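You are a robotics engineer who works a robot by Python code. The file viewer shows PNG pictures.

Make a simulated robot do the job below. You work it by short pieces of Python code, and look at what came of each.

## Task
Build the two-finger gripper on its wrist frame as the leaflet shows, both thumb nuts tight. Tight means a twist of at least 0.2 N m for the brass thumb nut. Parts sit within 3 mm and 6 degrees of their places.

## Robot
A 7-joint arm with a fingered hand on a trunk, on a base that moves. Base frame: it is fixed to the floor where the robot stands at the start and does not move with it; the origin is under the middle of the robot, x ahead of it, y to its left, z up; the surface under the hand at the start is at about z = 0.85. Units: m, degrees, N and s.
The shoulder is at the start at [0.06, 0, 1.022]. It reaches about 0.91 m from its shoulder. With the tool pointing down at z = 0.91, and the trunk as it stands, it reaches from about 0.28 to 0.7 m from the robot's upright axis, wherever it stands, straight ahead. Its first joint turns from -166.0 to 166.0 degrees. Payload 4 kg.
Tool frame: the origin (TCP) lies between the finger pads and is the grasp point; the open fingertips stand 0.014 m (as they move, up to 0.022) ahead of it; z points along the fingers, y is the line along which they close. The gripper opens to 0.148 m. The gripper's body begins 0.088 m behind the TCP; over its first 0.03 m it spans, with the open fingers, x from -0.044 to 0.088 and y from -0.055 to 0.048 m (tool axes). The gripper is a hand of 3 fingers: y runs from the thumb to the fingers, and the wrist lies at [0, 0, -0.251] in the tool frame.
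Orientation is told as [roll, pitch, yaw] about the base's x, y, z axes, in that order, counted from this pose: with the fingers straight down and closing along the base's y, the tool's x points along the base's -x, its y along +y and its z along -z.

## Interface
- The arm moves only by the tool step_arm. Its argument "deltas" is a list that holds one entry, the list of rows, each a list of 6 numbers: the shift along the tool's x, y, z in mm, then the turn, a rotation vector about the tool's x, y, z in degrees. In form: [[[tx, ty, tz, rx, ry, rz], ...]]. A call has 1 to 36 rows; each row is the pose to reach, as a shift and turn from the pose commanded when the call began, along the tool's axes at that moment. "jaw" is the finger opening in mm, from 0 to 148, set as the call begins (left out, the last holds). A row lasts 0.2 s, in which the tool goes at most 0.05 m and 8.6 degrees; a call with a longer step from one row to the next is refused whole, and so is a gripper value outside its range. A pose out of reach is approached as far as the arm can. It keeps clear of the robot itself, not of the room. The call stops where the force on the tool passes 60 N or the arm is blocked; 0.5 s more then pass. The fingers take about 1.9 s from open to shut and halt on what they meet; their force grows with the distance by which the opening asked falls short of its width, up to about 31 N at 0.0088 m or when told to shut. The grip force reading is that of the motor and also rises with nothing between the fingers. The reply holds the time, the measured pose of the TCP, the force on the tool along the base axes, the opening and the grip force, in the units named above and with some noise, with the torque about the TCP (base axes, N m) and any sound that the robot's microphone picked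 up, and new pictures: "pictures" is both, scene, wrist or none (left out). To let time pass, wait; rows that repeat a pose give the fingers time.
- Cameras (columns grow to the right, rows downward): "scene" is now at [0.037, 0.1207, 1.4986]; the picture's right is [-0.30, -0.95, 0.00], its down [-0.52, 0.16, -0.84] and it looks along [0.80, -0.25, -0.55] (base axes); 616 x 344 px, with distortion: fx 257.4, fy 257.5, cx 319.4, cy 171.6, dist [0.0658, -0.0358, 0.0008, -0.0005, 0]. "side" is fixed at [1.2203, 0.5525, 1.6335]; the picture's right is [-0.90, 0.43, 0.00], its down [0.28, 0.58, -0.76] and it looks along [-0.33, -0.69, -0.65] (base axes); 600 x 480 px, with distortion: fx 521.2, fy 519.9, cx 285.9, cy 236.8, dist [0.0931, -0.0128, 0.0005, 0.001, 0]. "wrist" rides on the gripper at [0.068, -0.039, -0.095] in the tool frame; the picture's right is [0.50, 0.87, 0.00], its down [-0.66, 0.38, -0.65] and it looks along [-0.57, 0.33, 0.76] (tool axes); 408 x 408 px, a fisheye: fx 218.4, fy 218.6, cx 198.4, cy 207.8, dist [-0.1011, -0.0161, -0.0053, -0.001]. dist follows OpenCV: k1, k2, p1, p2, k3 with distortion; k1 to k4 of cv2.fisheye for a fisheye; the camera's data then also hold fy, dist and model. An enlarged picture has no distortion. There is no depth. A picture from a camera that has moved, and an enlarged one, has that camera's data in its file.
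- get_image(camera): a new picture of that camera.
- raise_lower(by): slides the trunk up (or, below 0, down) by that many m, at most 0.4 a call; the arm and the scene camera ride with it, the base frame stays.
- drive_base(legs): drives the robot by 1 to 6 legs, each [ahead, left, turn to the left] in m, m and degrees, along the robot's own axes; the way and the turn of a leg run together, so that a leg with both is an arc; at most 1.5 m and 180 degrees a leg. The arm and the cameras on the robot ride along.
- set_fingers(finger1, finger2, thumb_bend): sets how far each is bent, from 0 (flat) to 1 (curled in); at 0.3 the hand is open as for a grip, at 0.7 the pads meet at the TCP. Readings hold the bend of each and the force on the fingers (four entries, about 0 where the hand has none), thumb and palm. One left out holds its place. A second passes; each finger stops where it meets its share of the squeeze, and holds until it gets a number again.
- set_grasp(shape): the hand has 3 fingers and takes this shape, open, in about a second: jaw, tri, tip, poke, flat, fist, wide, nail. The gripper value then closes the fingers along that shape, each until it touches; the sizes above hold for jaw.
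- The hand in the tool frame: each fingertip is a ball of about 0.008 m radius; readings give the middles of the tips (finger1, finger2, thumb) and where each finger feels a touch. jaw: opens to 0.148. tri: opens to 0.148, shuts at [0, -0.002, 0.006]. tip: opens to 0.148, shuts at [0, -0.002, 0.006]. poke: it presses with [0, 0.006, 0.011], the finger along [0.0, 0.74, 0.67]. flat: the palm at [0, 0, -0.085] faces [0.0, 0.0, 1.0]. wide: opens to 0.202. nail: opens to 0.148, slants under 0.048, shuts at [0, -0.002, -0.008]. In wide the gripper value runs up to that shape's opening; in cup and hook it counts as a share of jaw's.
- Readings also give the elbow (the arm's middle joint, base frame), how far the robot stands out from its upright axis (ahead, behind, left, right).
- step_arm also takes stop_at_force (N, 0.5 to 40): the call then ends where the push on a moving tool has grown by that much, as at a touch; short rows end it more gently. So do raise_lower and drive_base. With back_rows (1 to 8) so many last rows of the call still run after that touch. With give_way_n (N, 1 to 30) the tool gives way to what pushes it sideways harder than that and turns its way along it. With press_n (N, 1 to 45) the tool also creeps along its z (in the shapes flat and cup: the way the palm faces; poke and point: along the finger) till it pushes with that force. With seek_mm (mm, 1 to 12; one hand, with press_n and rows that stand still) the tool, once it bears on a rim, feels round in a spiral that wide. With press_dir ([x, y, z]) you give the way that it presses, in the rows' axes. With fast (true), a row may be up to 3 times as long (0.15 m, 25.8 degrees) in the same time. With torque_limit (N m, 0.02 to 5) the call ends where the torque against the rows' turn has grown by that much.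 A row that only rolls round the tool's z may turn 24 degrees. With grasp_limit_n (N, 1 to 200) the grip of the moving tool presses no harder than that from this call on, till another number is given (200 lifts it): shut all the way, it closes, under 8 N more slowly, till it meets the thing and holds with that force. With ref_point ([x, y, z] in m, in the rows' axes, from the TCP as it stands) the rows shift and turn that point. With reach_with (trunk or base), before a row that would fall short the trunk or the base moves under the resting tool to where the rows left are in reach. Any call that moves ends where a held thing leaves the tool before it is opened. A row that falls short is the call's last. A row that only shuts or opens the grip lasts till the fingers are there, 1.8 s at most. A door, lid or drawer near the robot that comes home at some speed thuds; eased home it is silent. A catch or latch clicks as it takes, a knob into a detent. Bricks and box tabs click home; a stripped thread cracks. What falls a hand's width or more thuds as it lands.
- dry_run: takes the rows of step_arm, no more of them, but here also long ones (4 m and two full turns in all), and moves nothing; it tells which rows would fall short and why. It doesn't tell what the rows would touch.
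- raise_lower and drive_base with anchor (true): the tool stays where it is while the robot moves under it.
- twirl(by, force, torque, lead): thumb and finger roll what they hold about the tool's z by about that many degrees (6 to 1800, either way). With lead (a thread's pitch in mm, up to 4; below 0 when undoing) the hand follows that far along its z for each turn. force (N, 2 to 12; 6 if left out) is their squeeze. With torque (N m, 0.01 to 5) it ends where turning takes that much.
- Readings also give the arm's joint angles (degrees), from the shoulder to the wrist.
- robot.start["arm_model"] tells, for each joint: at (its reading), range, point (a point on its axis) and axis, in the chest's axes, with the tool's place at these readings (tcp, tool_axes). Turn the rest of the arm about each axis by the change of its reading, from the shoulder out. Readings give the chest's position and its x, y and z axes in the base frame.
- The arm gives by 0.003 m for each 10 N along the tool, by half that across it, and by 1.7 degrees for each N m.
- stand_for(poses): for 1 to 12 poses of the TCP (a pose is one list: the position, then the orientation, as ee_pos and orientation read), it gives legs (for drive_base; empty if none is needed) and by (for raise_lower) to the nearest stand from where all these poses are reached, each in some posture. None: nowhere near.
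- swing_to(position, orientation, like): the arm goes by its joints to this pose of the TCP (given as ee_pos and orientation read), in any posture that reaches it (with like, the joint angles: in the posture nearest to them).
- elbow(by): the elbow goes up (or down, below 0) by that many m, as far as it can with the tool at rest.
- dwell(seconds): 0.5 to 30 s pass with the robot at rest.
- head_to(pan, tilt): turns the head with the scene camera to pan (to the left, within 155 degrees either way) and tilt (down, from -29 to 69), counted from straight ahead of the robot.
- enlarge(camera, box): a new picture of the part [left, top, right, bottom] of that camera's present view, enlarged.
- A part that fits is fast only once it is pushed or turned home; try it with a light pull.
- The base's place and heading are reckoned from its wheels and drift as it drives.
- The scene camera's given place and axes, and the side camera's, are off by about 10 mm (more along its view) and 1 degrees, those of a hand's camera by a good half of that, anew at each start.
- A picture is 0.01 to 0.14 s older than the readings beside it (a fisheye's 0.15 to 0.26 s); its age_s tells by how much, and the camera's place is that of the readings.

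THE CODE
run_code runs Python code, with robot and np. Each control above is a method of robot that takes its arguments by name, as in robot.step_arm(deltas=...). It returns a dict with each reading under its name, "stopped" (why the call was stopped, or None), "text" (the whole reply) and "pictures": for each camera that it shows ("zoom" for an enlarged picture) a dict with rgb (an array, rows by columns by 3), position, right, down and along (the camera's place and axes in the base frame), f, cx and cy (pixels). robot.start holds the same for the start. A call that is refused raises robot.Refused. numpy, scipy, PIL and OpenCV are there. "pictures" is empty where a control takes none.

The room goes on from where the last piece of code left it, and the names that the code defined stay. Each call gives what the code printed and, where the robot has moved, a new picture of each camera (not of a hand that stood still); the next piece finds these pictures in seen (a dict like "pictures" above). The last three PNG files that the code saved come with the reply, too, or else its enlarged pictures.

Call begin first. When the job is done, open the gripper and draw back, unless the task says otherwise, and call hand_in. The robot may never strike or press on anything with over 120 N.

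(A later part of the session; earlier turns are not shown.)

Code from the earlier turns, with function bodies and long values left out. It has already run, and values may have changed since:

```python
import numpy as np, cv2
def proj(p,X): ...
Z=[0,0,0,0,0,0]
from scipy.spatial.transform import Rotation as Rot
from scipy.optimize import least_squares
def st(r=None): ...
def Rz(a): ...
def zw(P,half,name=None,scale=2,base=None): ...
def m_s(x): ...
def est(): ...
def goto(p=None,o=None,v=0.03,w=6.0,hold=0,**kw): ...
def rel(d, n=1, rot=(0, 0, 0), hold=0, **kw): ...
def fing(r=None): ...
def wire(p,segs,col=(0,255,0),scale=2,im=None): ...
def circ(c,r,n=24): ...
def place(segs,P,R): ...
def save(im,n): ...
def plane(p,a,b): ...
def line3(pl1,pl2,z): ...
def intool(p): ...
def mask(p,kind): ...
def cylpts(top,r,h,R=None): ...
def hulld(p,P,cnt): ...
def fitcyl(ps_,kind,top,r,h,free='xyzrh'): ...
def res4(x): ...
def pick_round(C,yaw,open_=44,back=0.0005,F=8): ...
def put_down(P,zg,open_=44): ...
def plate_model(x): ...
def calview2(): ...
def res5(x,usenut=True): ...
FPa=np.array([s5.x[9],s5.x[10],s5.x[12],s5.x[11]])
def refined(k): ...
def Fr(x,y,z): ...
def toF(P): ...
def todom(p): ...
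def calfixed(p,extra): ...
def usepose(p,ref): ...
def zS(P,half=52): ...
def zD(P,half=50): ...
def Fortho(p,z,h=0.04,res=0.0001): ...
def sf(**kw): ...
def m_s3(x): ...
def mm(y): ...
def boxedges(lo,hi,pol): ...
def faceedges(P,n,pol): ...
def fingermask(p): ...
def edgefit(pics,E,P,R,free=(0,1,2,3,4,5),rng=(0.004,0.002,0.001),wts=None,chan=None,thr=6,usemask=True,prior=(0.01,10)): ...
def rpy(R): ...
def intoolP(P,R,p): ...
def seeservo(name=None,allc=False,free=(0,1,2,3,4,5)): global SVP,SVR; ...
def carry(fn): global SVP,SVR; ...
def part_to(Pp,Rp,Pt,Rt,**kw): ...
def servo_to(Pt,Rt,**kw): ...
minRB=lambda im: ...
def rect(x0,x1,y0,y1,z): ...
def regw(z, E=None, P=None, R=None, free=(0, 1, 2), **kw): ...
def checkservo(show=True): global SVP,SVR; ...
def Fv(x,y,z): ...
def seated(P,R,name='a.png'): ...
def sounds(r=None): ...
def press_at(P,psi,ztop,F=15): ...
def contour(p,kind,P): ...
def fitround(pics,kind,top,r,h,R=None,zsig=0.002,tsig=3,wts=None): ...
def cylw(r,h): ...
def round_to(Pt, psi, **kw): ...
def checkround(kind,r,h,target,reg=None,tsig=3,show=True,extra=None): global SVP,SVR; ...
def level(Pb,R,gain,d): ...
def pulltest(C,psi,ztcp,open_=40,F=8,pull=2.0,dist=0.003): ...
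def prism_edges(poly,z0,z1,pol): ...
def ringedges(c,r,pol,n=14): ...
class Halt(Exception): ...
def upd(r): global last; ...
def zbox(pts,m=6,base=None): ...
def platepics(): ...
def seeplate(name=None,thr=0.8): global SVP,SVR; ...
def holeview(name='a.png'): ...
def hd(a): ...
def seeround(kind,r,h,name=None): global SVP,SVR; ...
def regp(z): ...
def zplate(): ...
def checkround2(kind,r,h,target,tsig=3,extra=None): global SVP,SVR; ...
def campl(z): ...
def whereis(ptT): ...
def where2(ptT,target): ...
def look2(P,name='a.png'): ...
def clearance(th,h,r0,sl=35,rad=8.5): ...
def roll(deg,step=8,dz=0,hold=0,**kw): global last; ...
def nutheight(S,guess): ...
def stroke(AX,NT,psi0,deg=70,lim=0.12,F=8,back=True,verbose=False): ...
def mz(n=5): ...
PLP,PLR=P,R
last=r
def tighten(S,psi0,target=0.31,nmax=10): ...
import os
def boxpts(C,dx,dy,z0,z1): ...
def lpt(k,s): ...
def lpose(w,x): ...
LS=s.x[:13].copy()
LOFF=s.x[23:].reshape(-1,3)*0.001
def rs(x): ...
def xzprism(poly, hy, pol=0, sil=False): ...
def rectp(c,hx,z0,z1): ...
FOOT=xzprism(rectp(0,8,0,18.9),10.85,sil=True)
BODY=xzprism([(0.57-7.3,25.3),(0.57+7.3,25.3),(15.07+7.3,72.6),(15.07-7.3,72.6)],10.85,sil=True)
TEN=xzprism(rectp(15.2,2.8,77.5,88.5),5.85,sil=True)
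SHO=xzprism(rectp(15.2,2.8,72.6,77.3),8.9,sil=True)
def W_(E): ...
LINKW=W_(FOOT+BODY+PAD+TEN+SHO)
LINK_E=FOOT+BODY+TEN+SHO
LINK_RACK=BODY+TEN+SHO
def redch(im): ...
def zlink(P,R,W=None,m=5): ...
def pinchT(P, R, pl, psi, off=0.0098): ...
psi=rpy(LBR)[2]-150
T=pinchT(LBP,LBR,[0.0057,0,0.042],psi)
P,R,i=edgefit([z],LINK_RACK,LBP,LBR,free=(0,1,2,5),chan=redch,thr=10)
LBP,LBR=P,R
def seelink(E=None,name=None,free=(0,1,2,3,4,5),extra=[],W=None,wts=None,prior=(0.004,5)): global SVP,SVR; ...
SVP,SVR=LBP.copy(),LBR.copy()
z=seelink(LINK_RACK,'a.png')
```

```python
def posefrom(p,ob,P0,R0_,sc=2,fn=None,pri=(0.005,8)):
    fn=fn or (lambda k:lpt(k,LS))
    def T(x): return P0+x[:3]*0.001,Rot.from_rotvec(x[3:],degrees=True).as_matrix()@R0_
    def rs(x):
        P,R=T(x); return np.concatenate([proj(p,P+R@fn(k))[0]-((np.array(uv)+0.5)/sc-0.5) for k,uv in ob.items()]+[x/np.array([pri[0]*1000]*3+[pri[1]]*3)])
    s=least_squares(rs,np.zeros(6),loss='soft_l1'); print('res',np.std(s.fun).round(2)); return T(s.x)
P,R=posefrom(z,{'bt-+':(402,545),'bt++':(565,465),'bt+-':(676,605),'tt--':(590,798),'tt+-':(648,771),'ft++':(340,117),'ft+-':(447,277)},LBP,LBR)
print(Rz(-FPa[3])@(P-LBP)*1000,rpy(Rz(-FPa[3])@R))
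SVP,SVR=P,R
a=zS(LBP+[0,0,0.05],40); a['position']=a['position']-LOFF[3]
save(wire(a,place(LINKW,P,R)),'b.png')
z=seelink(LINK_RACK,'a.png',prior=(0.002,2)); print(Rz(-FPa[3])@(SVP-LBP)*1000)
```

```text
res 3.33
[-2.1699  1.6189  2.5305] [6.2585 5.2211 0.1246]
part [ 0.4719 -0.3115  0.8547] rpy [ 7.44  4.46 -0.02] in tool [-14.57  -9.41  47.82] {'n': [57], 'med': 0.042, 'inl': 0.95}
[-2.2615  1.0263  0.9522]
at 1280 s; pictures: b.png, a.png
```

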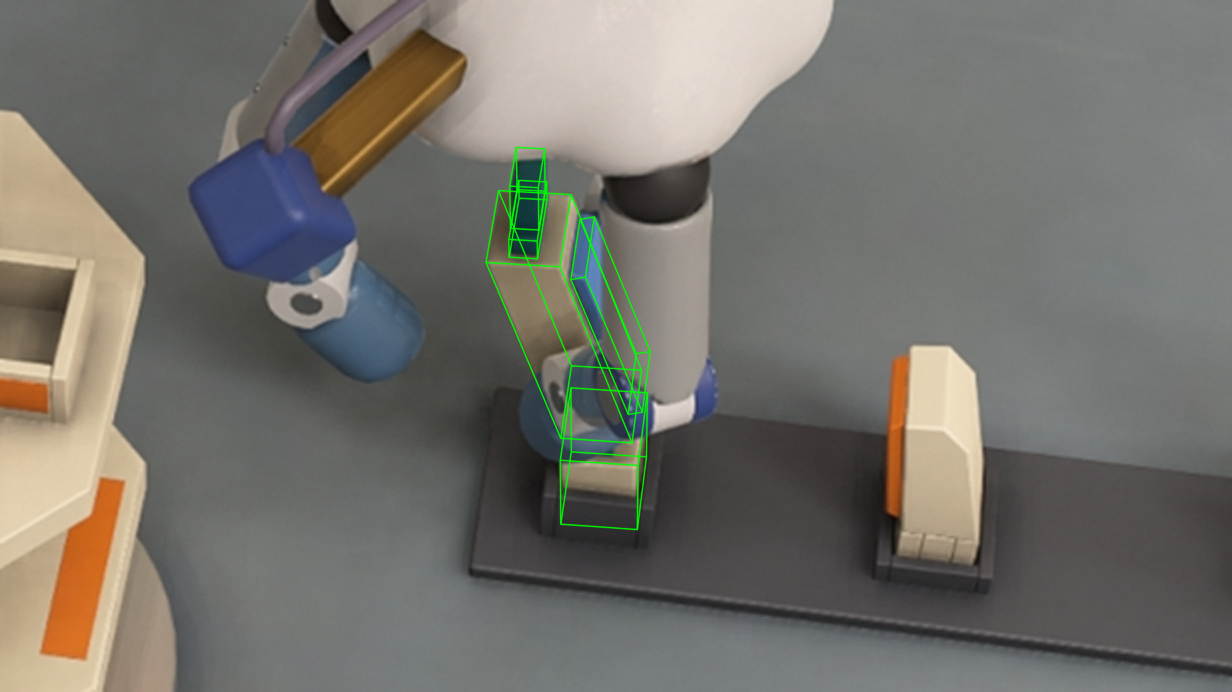

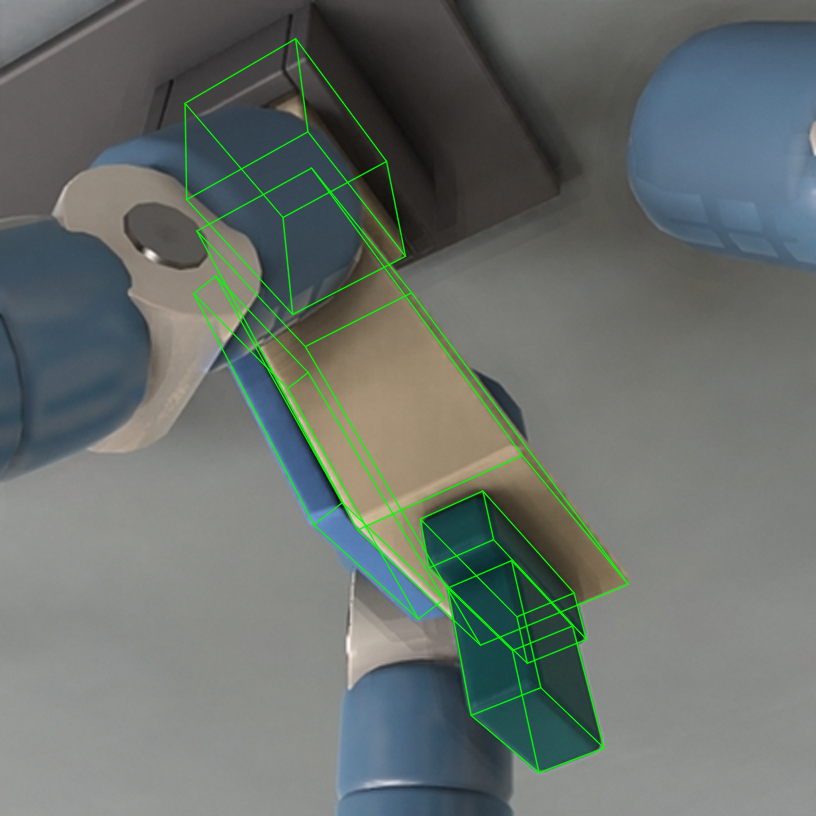

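```python
def contacts():
    Pt,Rt=est()
    for t in last['touch']:
        if t is not None and not isinstance(t,str): print('contact in part',(SVR.T@(Pt+Rt@np.array(t)-SVP)*1000).round(1))
print(last['touch']); 
try: contacts()
except Exception as e: print(e)
carry(lambda:part_to(SVP,SVR,LBP+[0,0,0.002],Rz(38.0),v=0.002,w=1.0,stop_at_force=5)); upd(robot.dwell(seconds=0.5)); st(); fing()
z=seelink(LINK_RACK,'a.png',prior=(0.002,2)); print(Rz(-FPa[3])@(SVP-LBP)*1000)
```

```text
[None, [-0.0154, 0.0075, 0.0084], [-0.0032, -0.0105, 0.0052]]
contact in part [ 4.6 -9.6 41.6]
contact in part [ 6.  12.3 42. ]
t 1283.1 pos [0.482, -0.2988, 0.9033] ori [8.7, 0.3, -112.1] F [0.3, -0.8, 0.3] M [-0.05, 0.02, 0.06] w 0.0251 gf 8.2 q [72.2, 30.9, -42.8, 111.4, 39.1, 46.1, -77.2]
w 0.0251 gf 8.2 ff [0.0, 9.0, 0.0, 0.1, 7.9, 0.1] tips [[27.3, 16.7, 5.3], [-18.5, 13.6, 8.9], [0.0, -14.1, 5.3]] bend [0.58, 0.62, 0.65] ['mean force: [0.21, -0.71, 0.12]', 'touch: [-, [-0.0155, 0.009, 0.0081], [-0.0038, -0.0088, 0.0054]]']
part [ 0.4745 -0.3137  0.8579] rpy [-5.52  1.06 -4.2 ] in tool [-16.32  -7.41  44.7 ] {'n': [34], 'med': 0.164, 'inl': 0.82}
[-1.5843 -2.3449  4.0753]
at 1283 s; pictures: scene, wrist, side, a.png
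```

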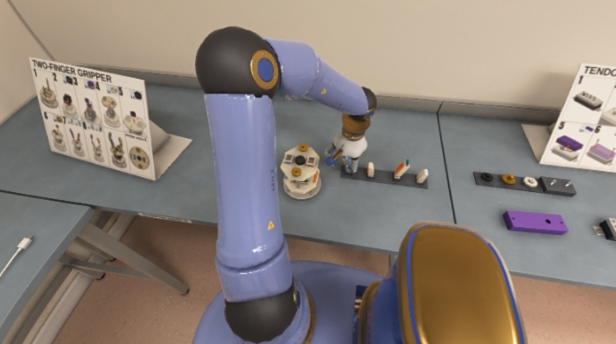

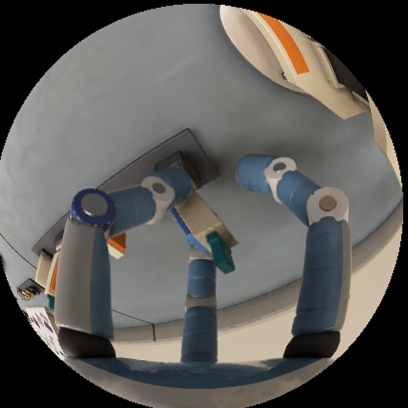

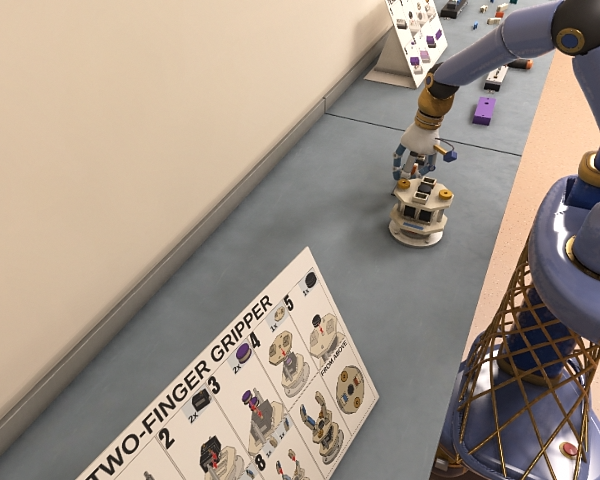

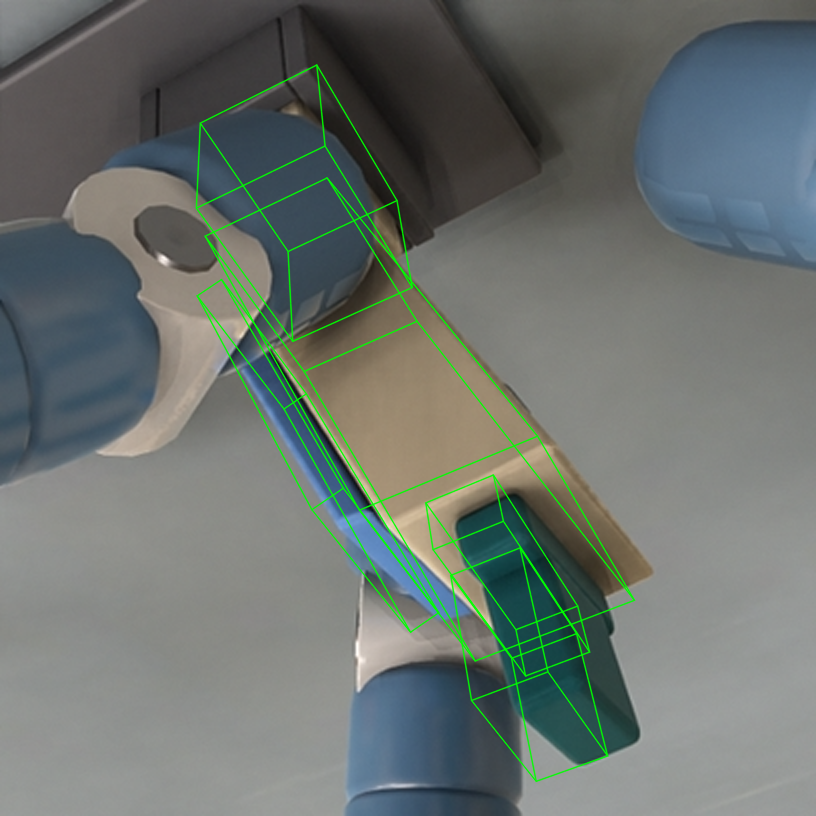

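```python
def setpol(E,pol): return [dict(e,pol=pol) for e in E]
LINK_RACK=setpol(BODY,-1)+setpol(TEN+SHO,1); LINK_E=setpol(FOOT,-1)+LINK_RACK
def multifit(pics,E,P,R,pl,wts=None,prior=(0.003,3),free=(0,1,2,3,4,5),tries=((0,0),(0,3),(0,-3),(3,0),(-3,0))):
    # fit about the pinch point pl
    pl=np.array(pl,float); E2=[dict(e,a=e['a']-pl,b=e['b']-pl,c=e['c']-pl) for e in E]; best=None
    for rx,ry in tries:
        R1=R@Rot.from_rotvec([rx,ry,0],degrees=True).as_matrix()
        try: Pc,Rc,i=edgefit(pics,E2,P+R@pl,R1,free=free,chan=redch,thr=12,wts=wts,prior=prior,rng=(0.003,0.0015,0.0008,0.0006))
        except Exception as ex: continue
        sc=sum(i['n'])*i['inl']
        if best is None or sc>best[0]: best=(sc,Pc-Rc@pl,Rc,i)
    return best[1:]
PL=[0.0057,0,0.042]
def seelink(E=None,name=None,extra=[],W=None,wts=None,d=None,**kw):
    global SVP,SVR
    z=zlink(SVP,SVR,W)
    if d is not None: z['position']=z['position']+d; z['tcp']=z['tcp']+d
    dd=0 if d is None else d
    P,R,i=multifit([z]+extra,E or LINK_E,SVP+dd,SVR,PL,wts=wts,**kw)
    print('part',P,'rpy',rpy(Rz(-FPa[3])@R).round(2),'in tool',(z['R'].T@(P-z['tcp'])*1000).round(2),i)
    if name: save(np.hstack([cv2.resize(wire(p,place(W or LINKW,P,R)),(int(700*p['rgb'].shape[1]/p['rgb'].shape[0]),700)) for p in [z]+extra]),name)
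    SVP,SVR=P-dd,R; return z
SVP,SVR=LBP+[0,0,0.002],Rz(38.0)
z=seelink(LINK_RACK,'a.png'); print(Rz(-FPa[3])@(SVP-LBP)*1000); contacts()
a=zS(LBP+[0,0,0.05],40); a['position']=a['position']-LOFF[3]
save(wire(a,place(LINKW,SVP,SVR)),'b.png')
```

```text
part [ 0.4729 -0.3134  0.8549] rpy [0.82 2.58 0.13] in tool [-16.68  -9.48  47.37] {'n': [42], 'med': 0.024, 'inl': 1.0}
[-2.7022 -1.1025  1.1265]
contact in part [ 5.2 -9.6 42. ]
contact in part [ 6.3 11.9 41.8]
at 1283 s; pictures: a.png, b.png
```

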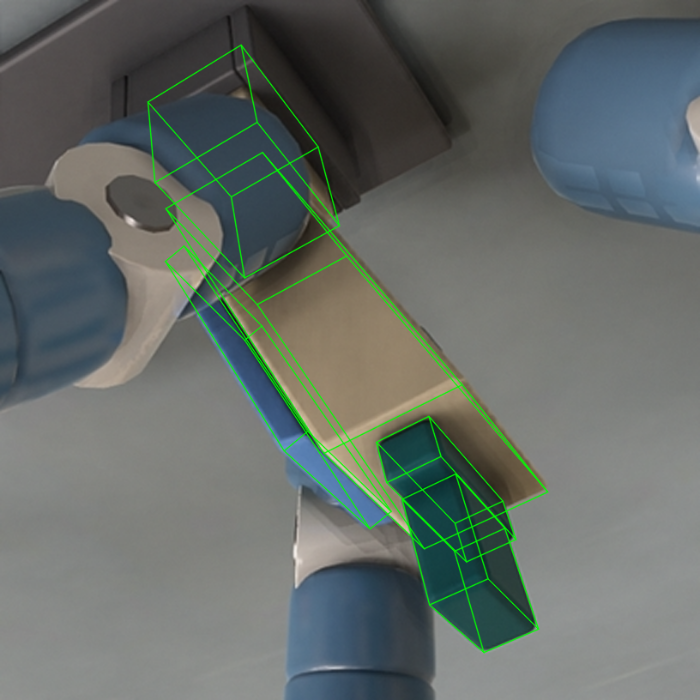

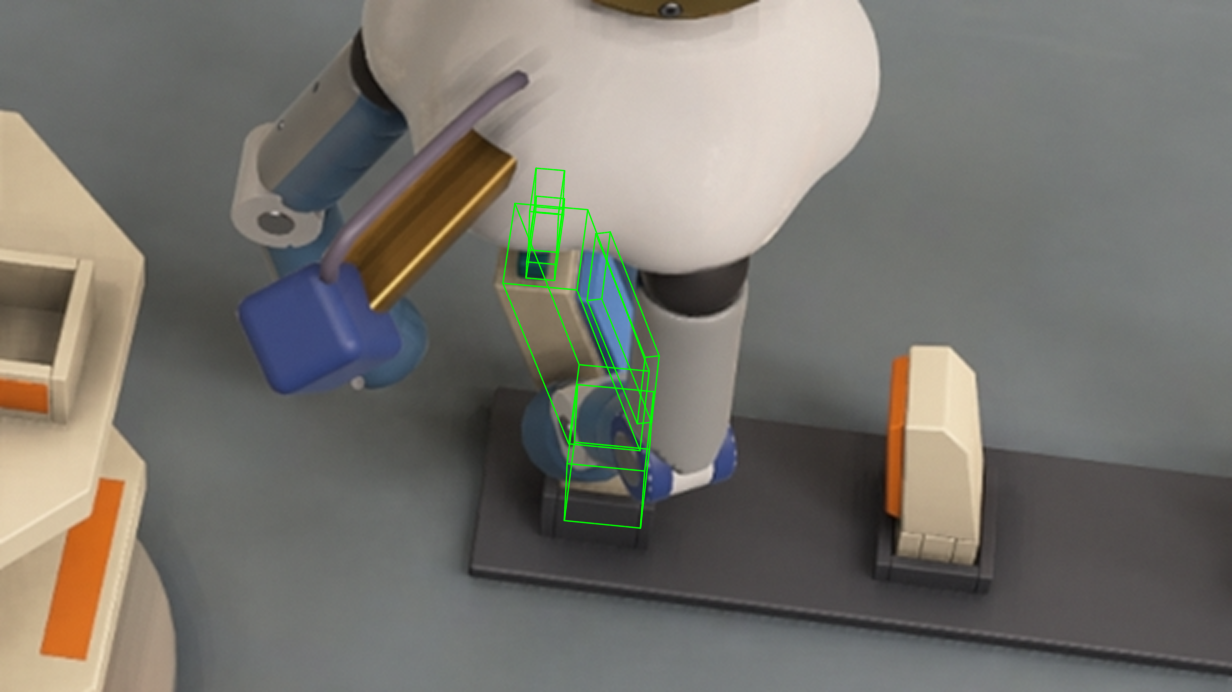

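```python
carry(lambda:rel([0,0,0.018],12,stop_at_force=2.5)); upd(robot.dwell(seconds=0.5)); st(); fing()
z=seelink(LINK_RACK); contacts()
carry(lambda:rel([0,0,0.03],6,stop_at_force=2.5)); upd(robot.dwell(seconds=2)); st(); fing()
z=seelink(LINK_E,'a.png'); contacts()
a=zS(SVP+[0,0,0.03],40); a['position']=a['position']-LOFF[3]
save(wire(a,place(LINKW,SVP,SVR)),'b.png')
```

```text
t 1286.3 pos [0.483, -0.2998, 0.9197] ori [8.6, 0.2, -112.1] F [0.6, -0.7, -0.5] M [0.01, -0.03, 0.01] w 0.0242 gf 9.3 q [71.1, 29.2, -44.2, 110.4, 36.9, 48.3, -75.1]
w 0.0242 gf 9.3 ff [0.1, 8.8, 0.1, 0.0, 8.7, 0.0] tips [[27.3, 16.7, 5.3], [-18.2, 12.9, 9.2], [0.0, -12.8, 4.0]] bend [0.58, 0.61, 0.66] ['mean force: [-0.29, -0.35, 0.07]', 'touch: [-, [-0.0162, 0.0088, 0.008], [-0.003, -0.0094, 0.0056]]']
part [ 0.4741 -0.3105  0.8717] rpy [ 5.72 -0.06 -5.01] in tool [-13.69 -10.79  47.21] {'n': [48], 'med': 0.024, 'inl': 0.98}
contact in part [ 5.6 -8.3 42.7]
contact in part [ 5.9 14.1 40.2]
t 1289.9 pos [0.4817, -0.2985, 0.952] ori [8.6, 0.2, -112.1] F [0.4, -0.3, 0.1] M [0.0, -0.04, 0.02] w 0.0241 gf 9.1 q [69.2, 26.2, -46.5, 108.5, 33.2, 52.1, -71.8]
w 0.0241 gf 9.1 ff [0.0, 8.7, 0.1, 0.0, 8.8, 0.0] tips [[27.3, 16.7, 5.3], [-18.2, 12.9, 9.2], [0.0, -12.8, 4.0]] bend [0.58, 0.61, 0.66] ['mean force: [0.07, 0.05, -0.14]', 'touch: [-, [-0.0158, 0.0081, 0.0079], [-0.0028, -0.0092, 0.0047]]']
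part [ 0.4714 -0.308   0.9042] rpy [ 6.9   0.06 -5.53] in tool [-12.57 -12.34  46.54] {'n': [66], 'med': 0.024, 'inl': 1.0}
contact in part [ 5.6 -8.7 42.6]
contact in part [ 5.9 13.1 40.6]
at 1290 s; pictures: scene, wrist, side, a.png, b.png
```

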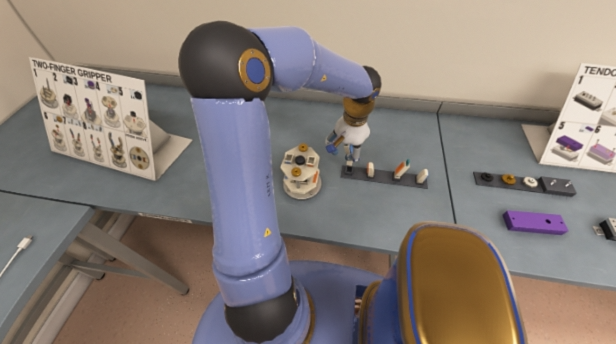

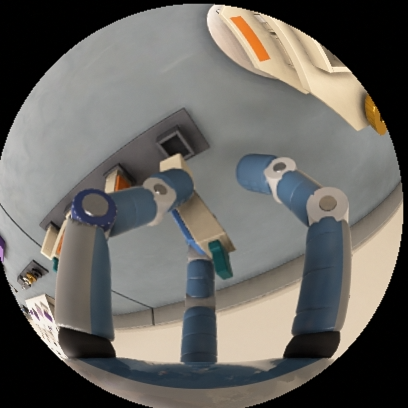

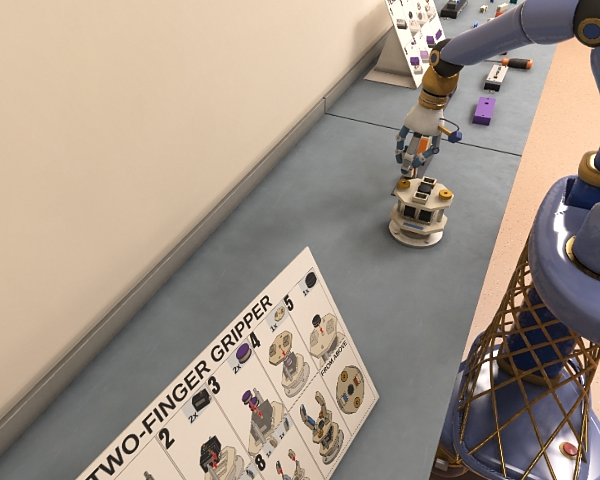

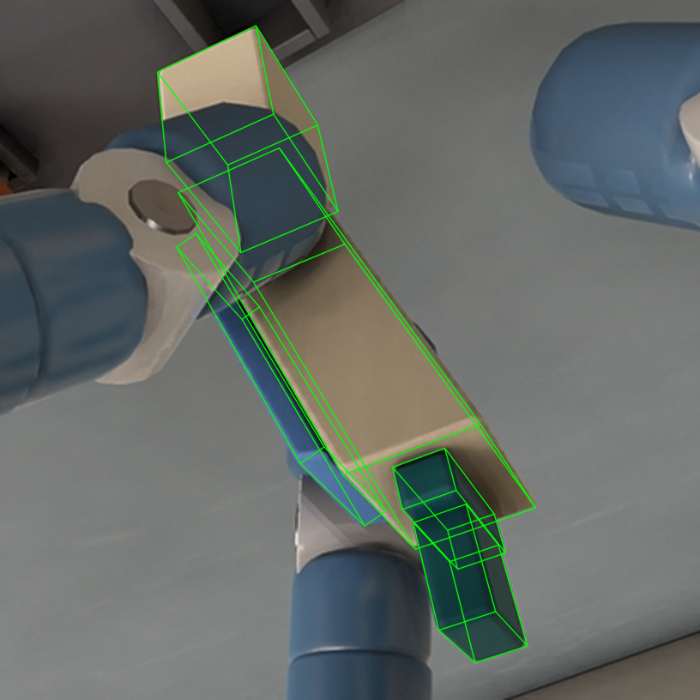

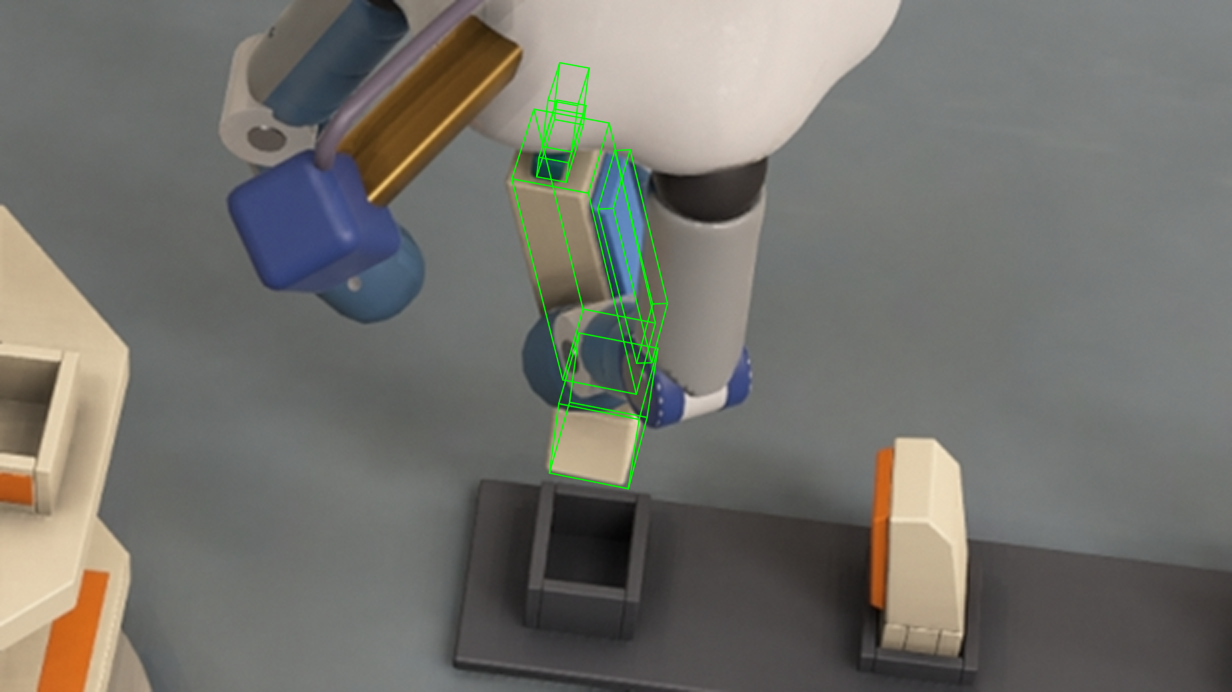

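```python
for k in range(3):
    upd(robot.dwell(seconds=2)); fing(); z=seelink(LINK_E,tries=((0,0),))
seelink(LINK_E,'a.png',tries=((0,0),));
```

```text
w 0.0241 gf 8.7 ff [0.1, 8.8, 0.1, 0.0, 8.8, 0.1] tips [[27.3, 16.7, 5.3], [-18.2, 12.9, 9.2], [0.0, -12.8, 4.0]] bend [0.58, 0.61, 0.66] ['mean force: [-0.06, -0.19, -0.22]', 'touch: [-, [-0.0162, 0.0088, 0.008], [-0.004, -0.0091, 0.0045]]']
part [ 0.4714 -0.308   0.9041] rpy [ 6.85  0.08 -5.59] in tool [-12.6  -12.34  46.57] {'n': [64], 'med': 0.023, 'inl': 0.99}
w 0.0241 gf 8.7 ff [0.1, 8.8, 0.0, 0.0, 8.8, 0.0] tips [[27.3, 16.7, 5.3], [-18.2, 12.9, 9.2], [0.0, -12.8, 4.0]] bend [0.58, 0.61, 0.66] ['mean force: [0.0, -0.1, -0.08]', 'touch: [-, [-0.0156, 0.0086, 0.0079], [-0.0027, -0.009, 0.0047]]']
part [ 0.4714 -0.308   0.9041] rpy [ 6.84  0.08 -5.59] in tool [-12.6  -12.33  46.55] {'n': [68], 'med': 0.025, 'inl': 0.99}
w 0.0241 gf 9.0 ff [0.0, 8.8, 0.0, 0.0, 8.8, 0.0] tips [[27.3, 16.7, 5.3], [-18.2, 12.9, 9.2], [0.0, -12.8, 4.0]] bend [0.58, 0.61, 0.66] ['mean force: [-0.03, 0.09, -0.25]', 'touch: [-, [-0.0158, 0.0086, 0.0085], [-0.0028, -0.0088, 0.0045]]']
part [ 0.4714 -0.308   0.9041] rpy [ 6.86  0.07 -5.57] in tool [-12.6  -12.34  46.58] {'n': [69], 'med': 0.021, 'inl': 0.99}
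part [ 0.4714 -0.308   0.9041] rpy [ 6.85  0.07 -5.58] in tool [-12.6  -12.34  46.58] {'n': [68], 'med': 0.021, 'inl': 0.99}
at 1296 s; pictures: scene, wrist, side, a.png
```

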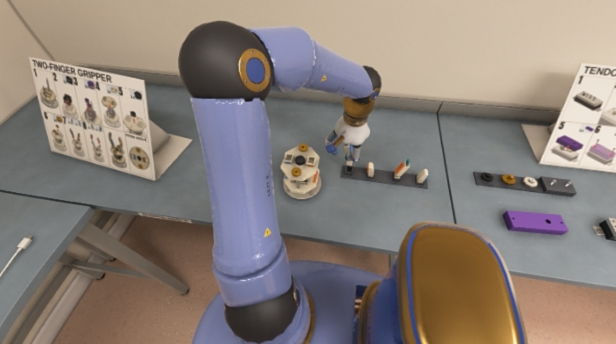

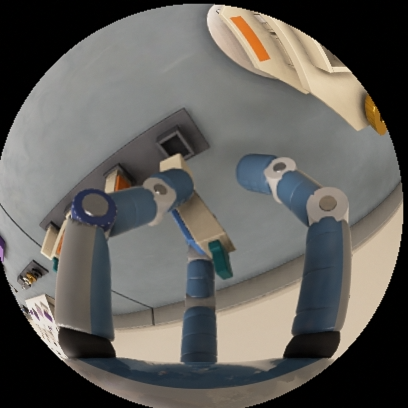

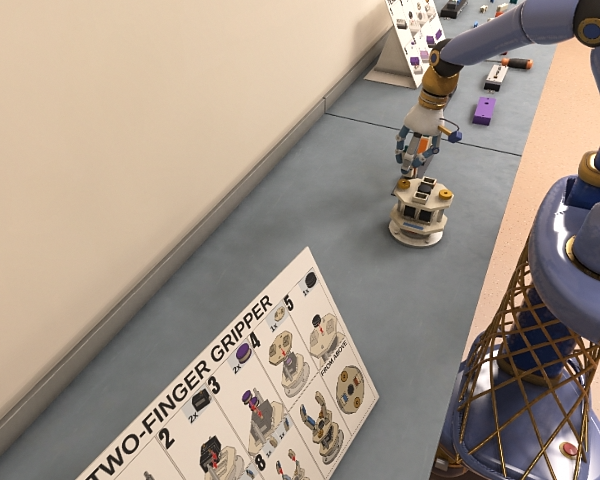

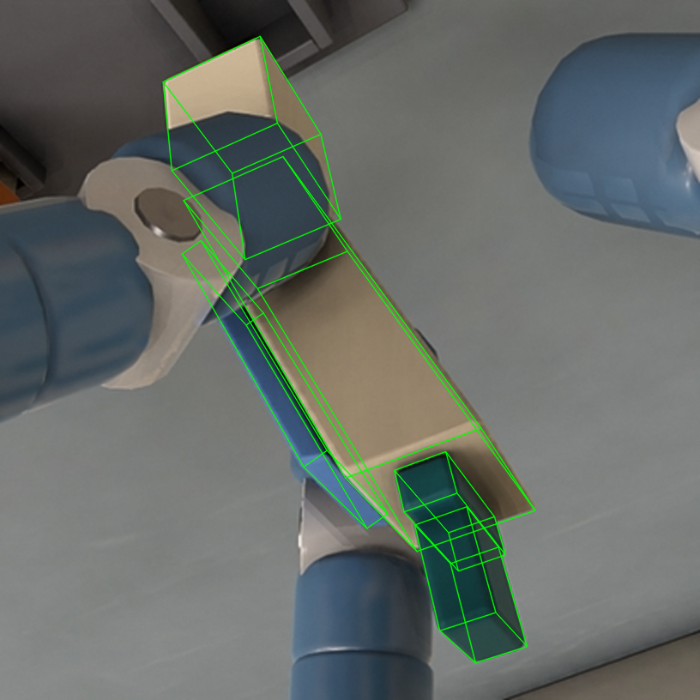

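```python
SKB=PLP+PLR@np.array([0.03195,0,0]); SKO=PLP+PLR@np.array([-0.03195,0,0])
carry(lambda:part_to(SVP,SVR,np.array([SVP[0],SVP[1],1.005]),SVR,v=0.012,w=2)); fing()
carry(lambda:part_to(SVP,SVR,np.array([SVP[0],SVP[1],1.005]),PLR,v=0.012,w=2)); upd(robot.dwell(seconds=0.5)); z=seelink(LINK_E)
carry(lambda:part_to(SVP,SVR,SKB+[0,0,0.04],PLR,v=0.012,w=2)); upd(robot.dwell(seconds=0.5)); st(); fing()
zz=zplate(); zr=regp(zz); d=zr['position']-zz['position']
a=zS(SKB+[0,0,0.05],45); b=zD(SKB+[0,0,0.05],45)
z=seelink(LINK_RACK,'a.png',d=d); print('foot',Rz(-FPa[3])@(SVP+d-SKB)*1000)
save(np.hstack([cv2.resize(wire(p,place(LINKW,SVP+d,SVR)),(int(700*p['rgb'].shape[1]/p['rgb'].shape[0]),700)) for p in (a,b)]),'b.png')
```

```text
w 0.0243 gf 8.8 ff [0.0, 8.8, 0.1, 0.0, 8.8, 0.0] tips [[27.3, 16.7, 5.3], [-19.9, 12.8, 8.7], [0.0, -12.8, 4.0]] bend [0.58, 0.61, 0.66] ['touch: [-, [-0.0161, 0.0093, 0.0078], [-0.0021, -0.009, 0.0048]]']
part [ 0.4712 -0.3078  1.0044] rpy [ 0.04 -0.15 -1.45] in tool [-12.62 -12.36  46.56] {'n': [64], 'med': 0.022, 'inl': 1.0}
t 1304.0 pos [0.5709, -0.1351, 1.049] ori [14.0, -3.5, -106.0] F [0.4, -0.1, 0.8] M [-0.03, -0.02, 0.02] w 0.0236 gf 8.7 q [43.3, -6.3, -35.7, 121.8, -1.0, 49.2, -24.8]
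w 0.0236 gf 8.7 ff [0.0, 8.8, 0.1, 0.1, 8.8, 0.0] tips [[27.3, 16.7, 5.3], [-19.9, 12.8, 8.7], [0.0, -12.8, 4.0]] bend [0.58, 0.6, 0.66] ['mean force: [-0.14, -0.22, -0.43]', 'touch: [-, [-0.0172, 0.0091, 0.0073], [-0.0028, -0.008, 0.0054]]']
reg [0.42 0.02 1.55] {'n': [104], 'med': 0.059, 'inl': 0.95}
part [ 0.567  -0.1512  1.0028] rpy [-0.4  -0.3  -0.26] in tool [-13.63 -11.06  47.08] {'n': [54], 'med': 0.033, 'inl': 0.98}
foot [ 0.6272 -0.7555 41.0337]
at 1304 s; pictures: scene, wrist, side, a.png
```

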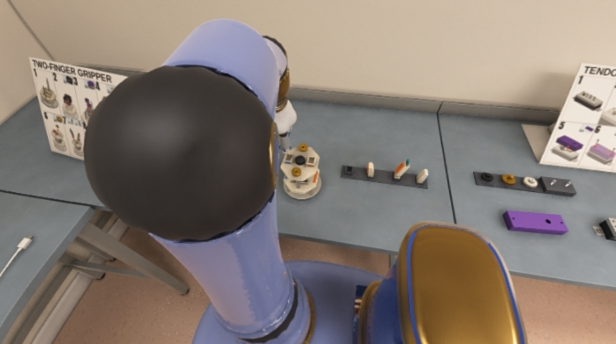

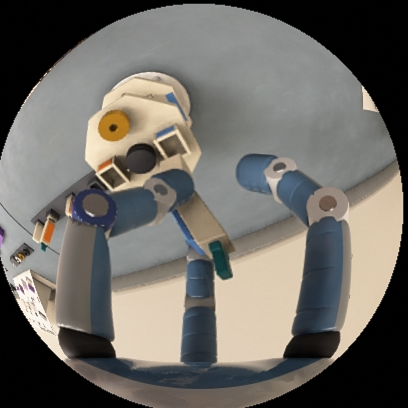

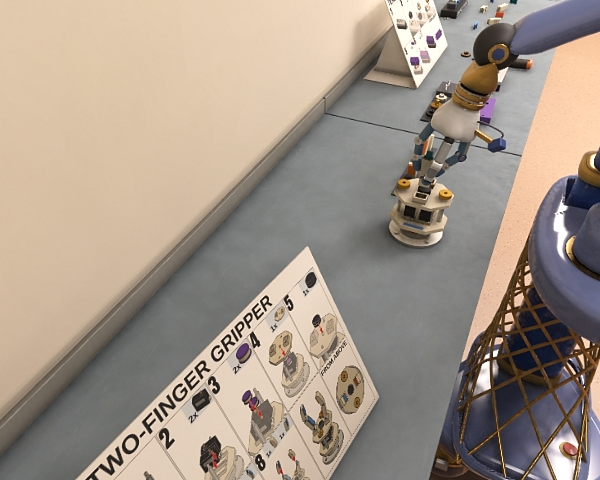

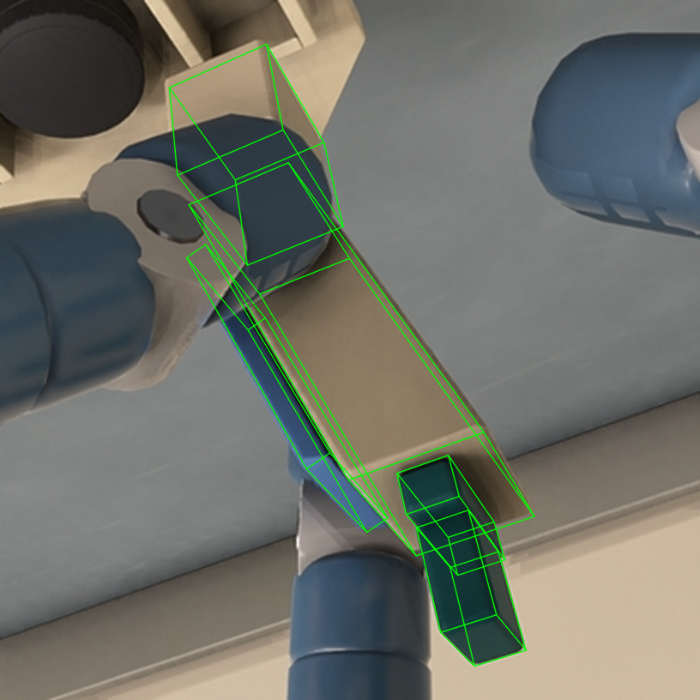

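```python
print(os.getcwd())
z=seelink(LINK_E,None,d=d); print('foot',Rz(-FPa[3])@(SVP+d-SKB)*1000)
def sockW(S): return [(S+PLR@(a+[0,0,0.0125]),S+PLR@(b+[0,0,0.0125])) for a,b in [(np.array(p)*0.001,np.array(q)*0.001) for p,q in [((-8.35,-11.4,0),(8.35,-11.4,0)),((8.35,-11.4,0),(8.35,11.4,0)),((8.35,11.4,0),(-8.35,11.4,0)),((-8.35,11.4,0),(-8.35,-11.4,0))]]]
def views(C,W,P,R,extra=[],name='a.png',d=0,half=(26,25,35)):
    a=zS(C,half[0]*2); b=zD(C,half[1]*2); z=zw(C,half[2]); z['position']=z['position']+d
    top=[];bot=[]
    for p,sc in ((z,1.5),(a,4),(b,3.5)):
        im=wire(p,place(W,P,R),scale=sc); im=wire(p,extra,(255,0,255),sc,im); raw=cv2.resize(p['rgb'],None,fx=sc,fy=sc,interpolation=cv2.INTER_CUBIC)
        u,v=(proj(p,C)[0]*sc).astype(int)
        for L,I in ((top,im),(bot,raw)): L.append(cv2.copyMakeBorder(I,400,400,400,400,0)[v+100:v+700,u+130:u+670])
    save(np.vstack([np.hstack(top),np.hstack(bot)]),name); return z,a,b
views(SKB+[0,0,0.033],LINKW,SVP+d,SVR,sockW(SKB),d=d);
```

```text
/workdir/runs/start0
part [ 0.5659 -0.1497  1.003 ] rpy [ 0.58 -0.28 -0.4 ] in tool [-12.52 -12.37  46.45] {'n': [61], 'med': 0.03, 'inl': 0.99}
foot [ 0.6967  1.0611 41.258 ]
at 1304 s; pictures: a.png
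```

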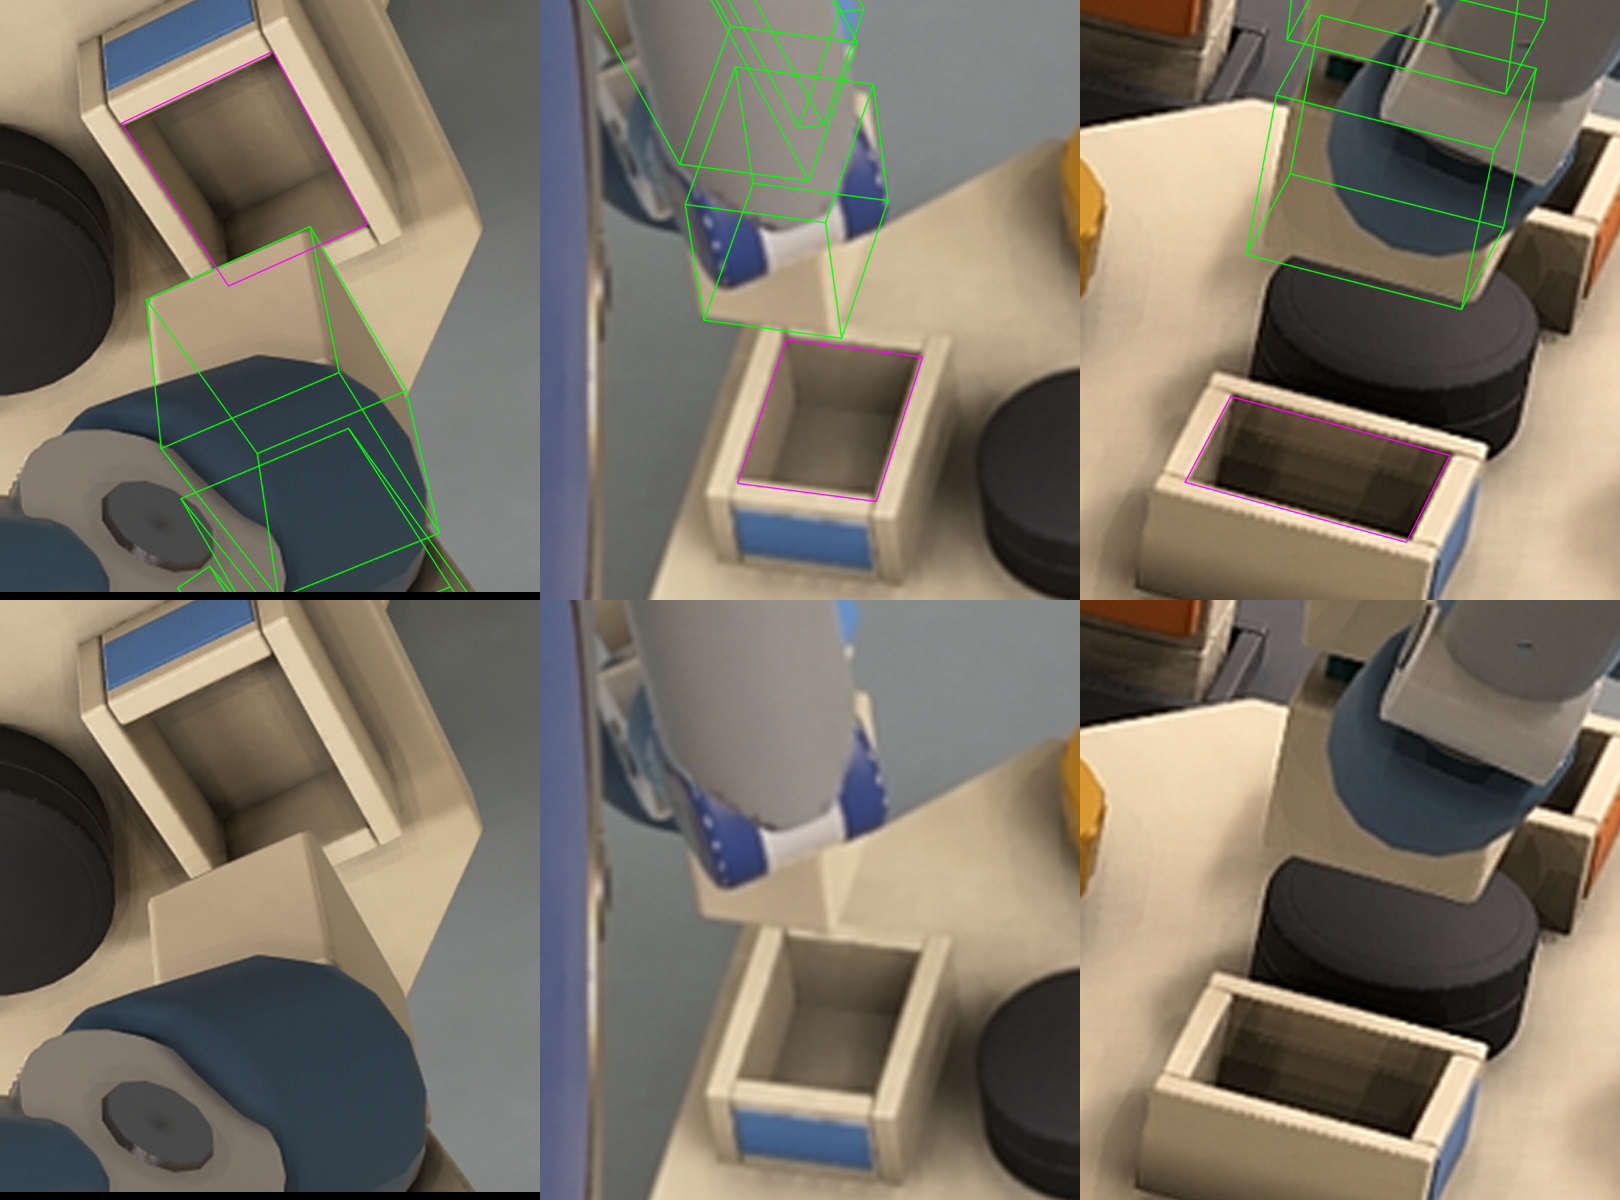

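```python
SVP=SVP+Fv(0.0004,0.001,0.0009)
Pt,Rt=est(); partT=(Rt.T@(SVP-Pt),Rt.T@SVR)
def partnow(target,Rtar):
    global SVP,SVR
    upd(robot.dwell(seconds=0.5))
    zz=zplate(); q=regp(zz); d=q['position']-zz['position']
    P=q['tcp']+q['R']@partT[0]; R=q['R']@partT[1]; SVP,SVR=P-d,R
    e=Rz(-FPa[3])@(P-target); print('off',(e*1000).round(2),rpy(Rtar.T@R).round(2),'F',last['mean force']); return e,d
carry(lambda:part_to(SVP+d,SVR,SKB+[0,0,0.0165],PLR,v=0.005,w=1,stop_at_force=1.5))
e,d=partnow(SKB,PLR)
views(SKB+[0,0,0.018],W_(FOOT),SVP+d,SVR,sockW(SKB),d=d,half=(25,25,30));
```

```text
reg [0.81 0.41 0.32] {'n': [122], 'med': 0.054, 'inl': 0.96}
off [-0.11 -1.07 16.61] [ 0.06  0.11 -0.09] F [-0.11, -0.49, -0.56]
at 1306 s; pictures: scene, wrist, side, a.png
```

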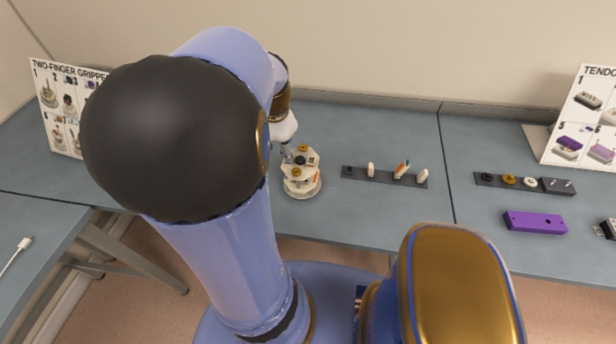

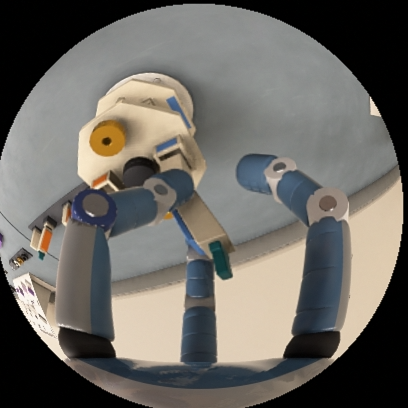

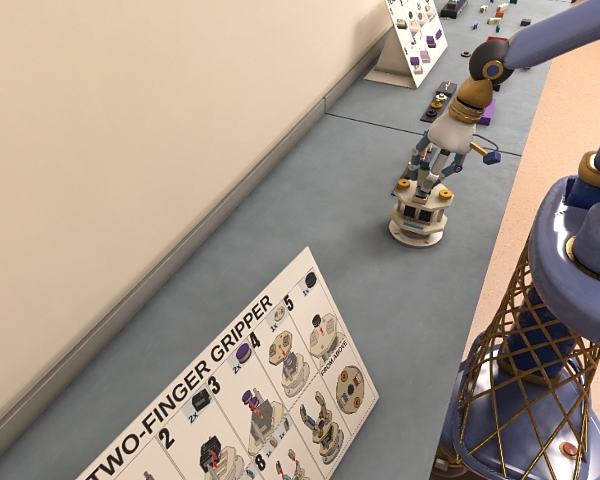

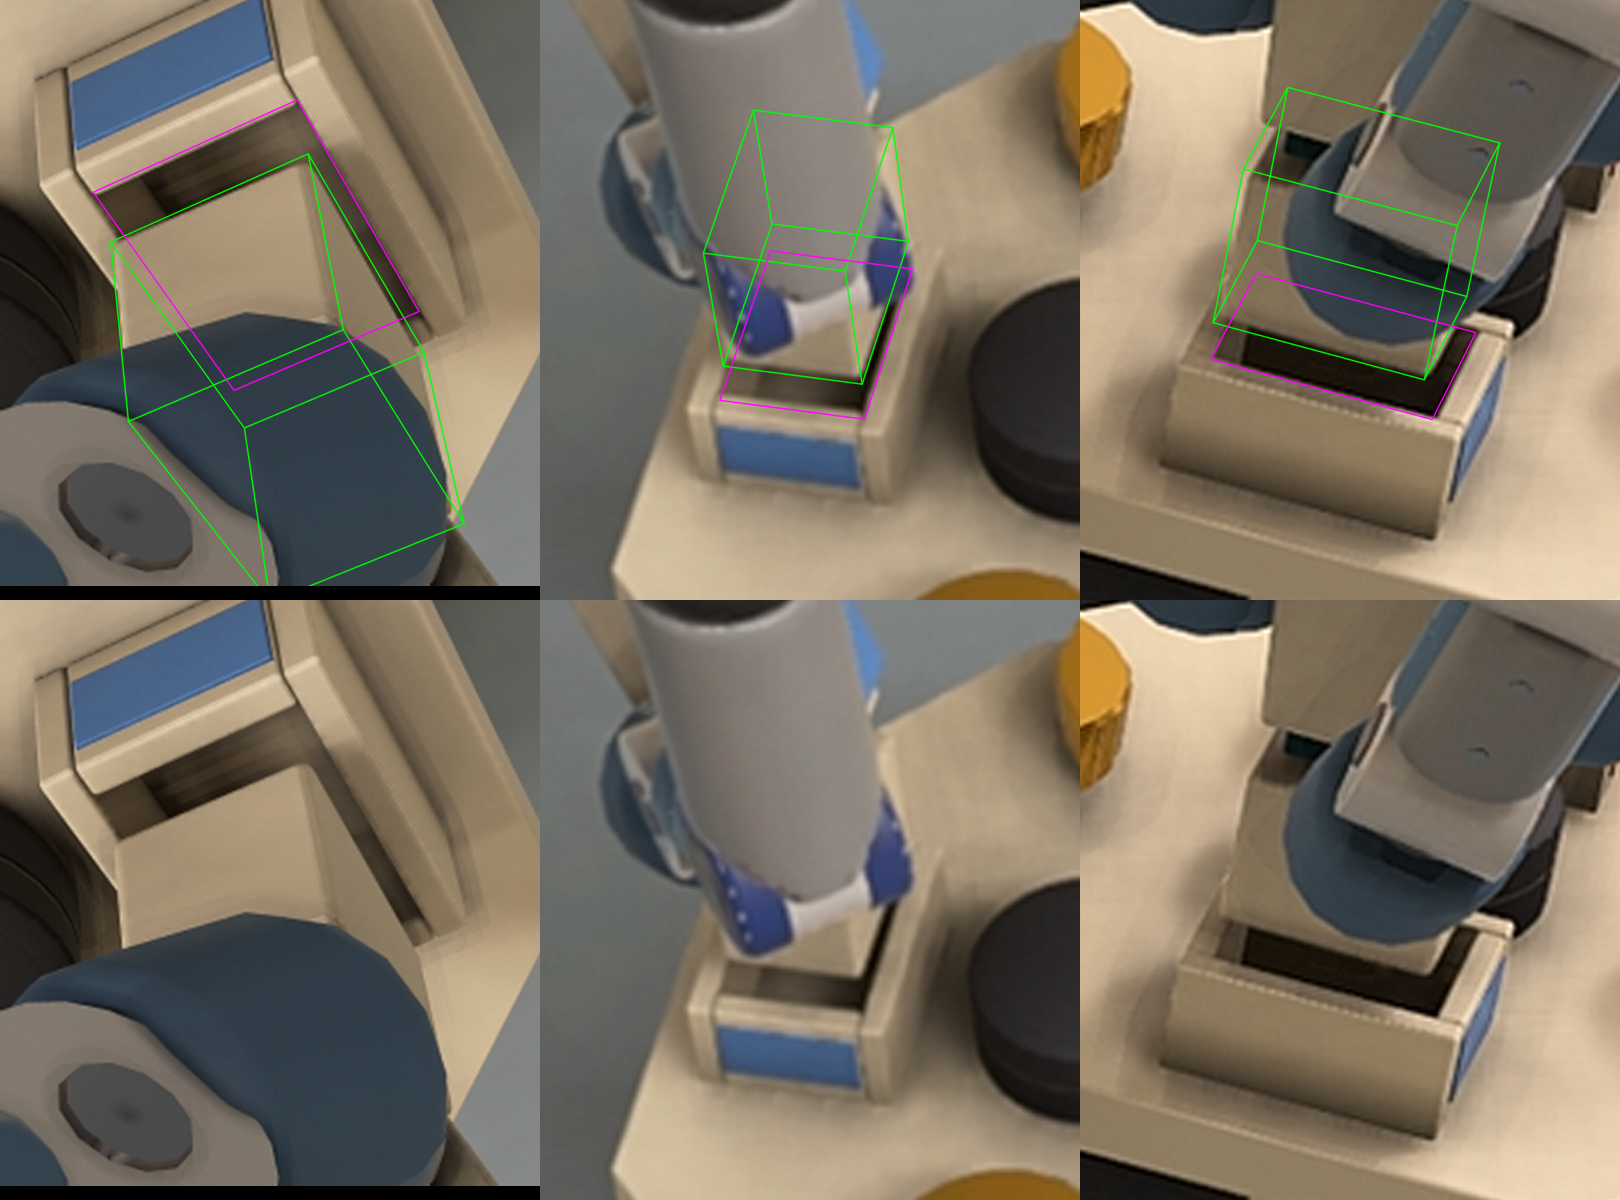

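```python
rel(Fv(0.0001,0.0007,-0.002),3,stop_at_force=1.5); e,d=partnow(SKB,PLR)
rel(Fv(-e[0]*0.7,(-0.0004-e[1])*0.7,-0.006),10,stop_at_force=1.5); e,d=partnow(SKB,PLR); fing()
views(SKB+[0,0,0.018],W_(FOOT),SVP+d,SVR,sockW(SKB),d=d,half=(25,25,30));
```

```text
reg [0.38 0.08 1.  ] {'n': [125], 'med': 0.047, 'inl': 0.95}
off [ 0.32 -0.36 14.91] [ 0.06  0.08 -0.11] F [0.0, 0.13, -0.37]
reg [0.31 0.38 1.16] {'n': [114], 'med': 0.048, 'inl': 0.94}
off [ 0.02 -0.45  8.6 ] [ 0.05  0.09 -0.09] F [-0.21, -0.21, -0.17]
w 0.0235 gf 8.6 ff [0.0, 8.8, 0.0, 0.1, 8.8, 0.1] tips [[27.3, 16.7, 5.3], [-19.9, 12.8, 8.7], [-0.1, -11.5, 4.3]] bend [0.58, 0.6, 0.66] ['mean force: [-0.21, -0.21, -0.17]', 'touch: [-, [-0.0174, 0.0098, 0.0078], [-0.0027, -0.0085, 0.0055]]']
at 1311 s; pictures: scene, wrist, side, a.png
```

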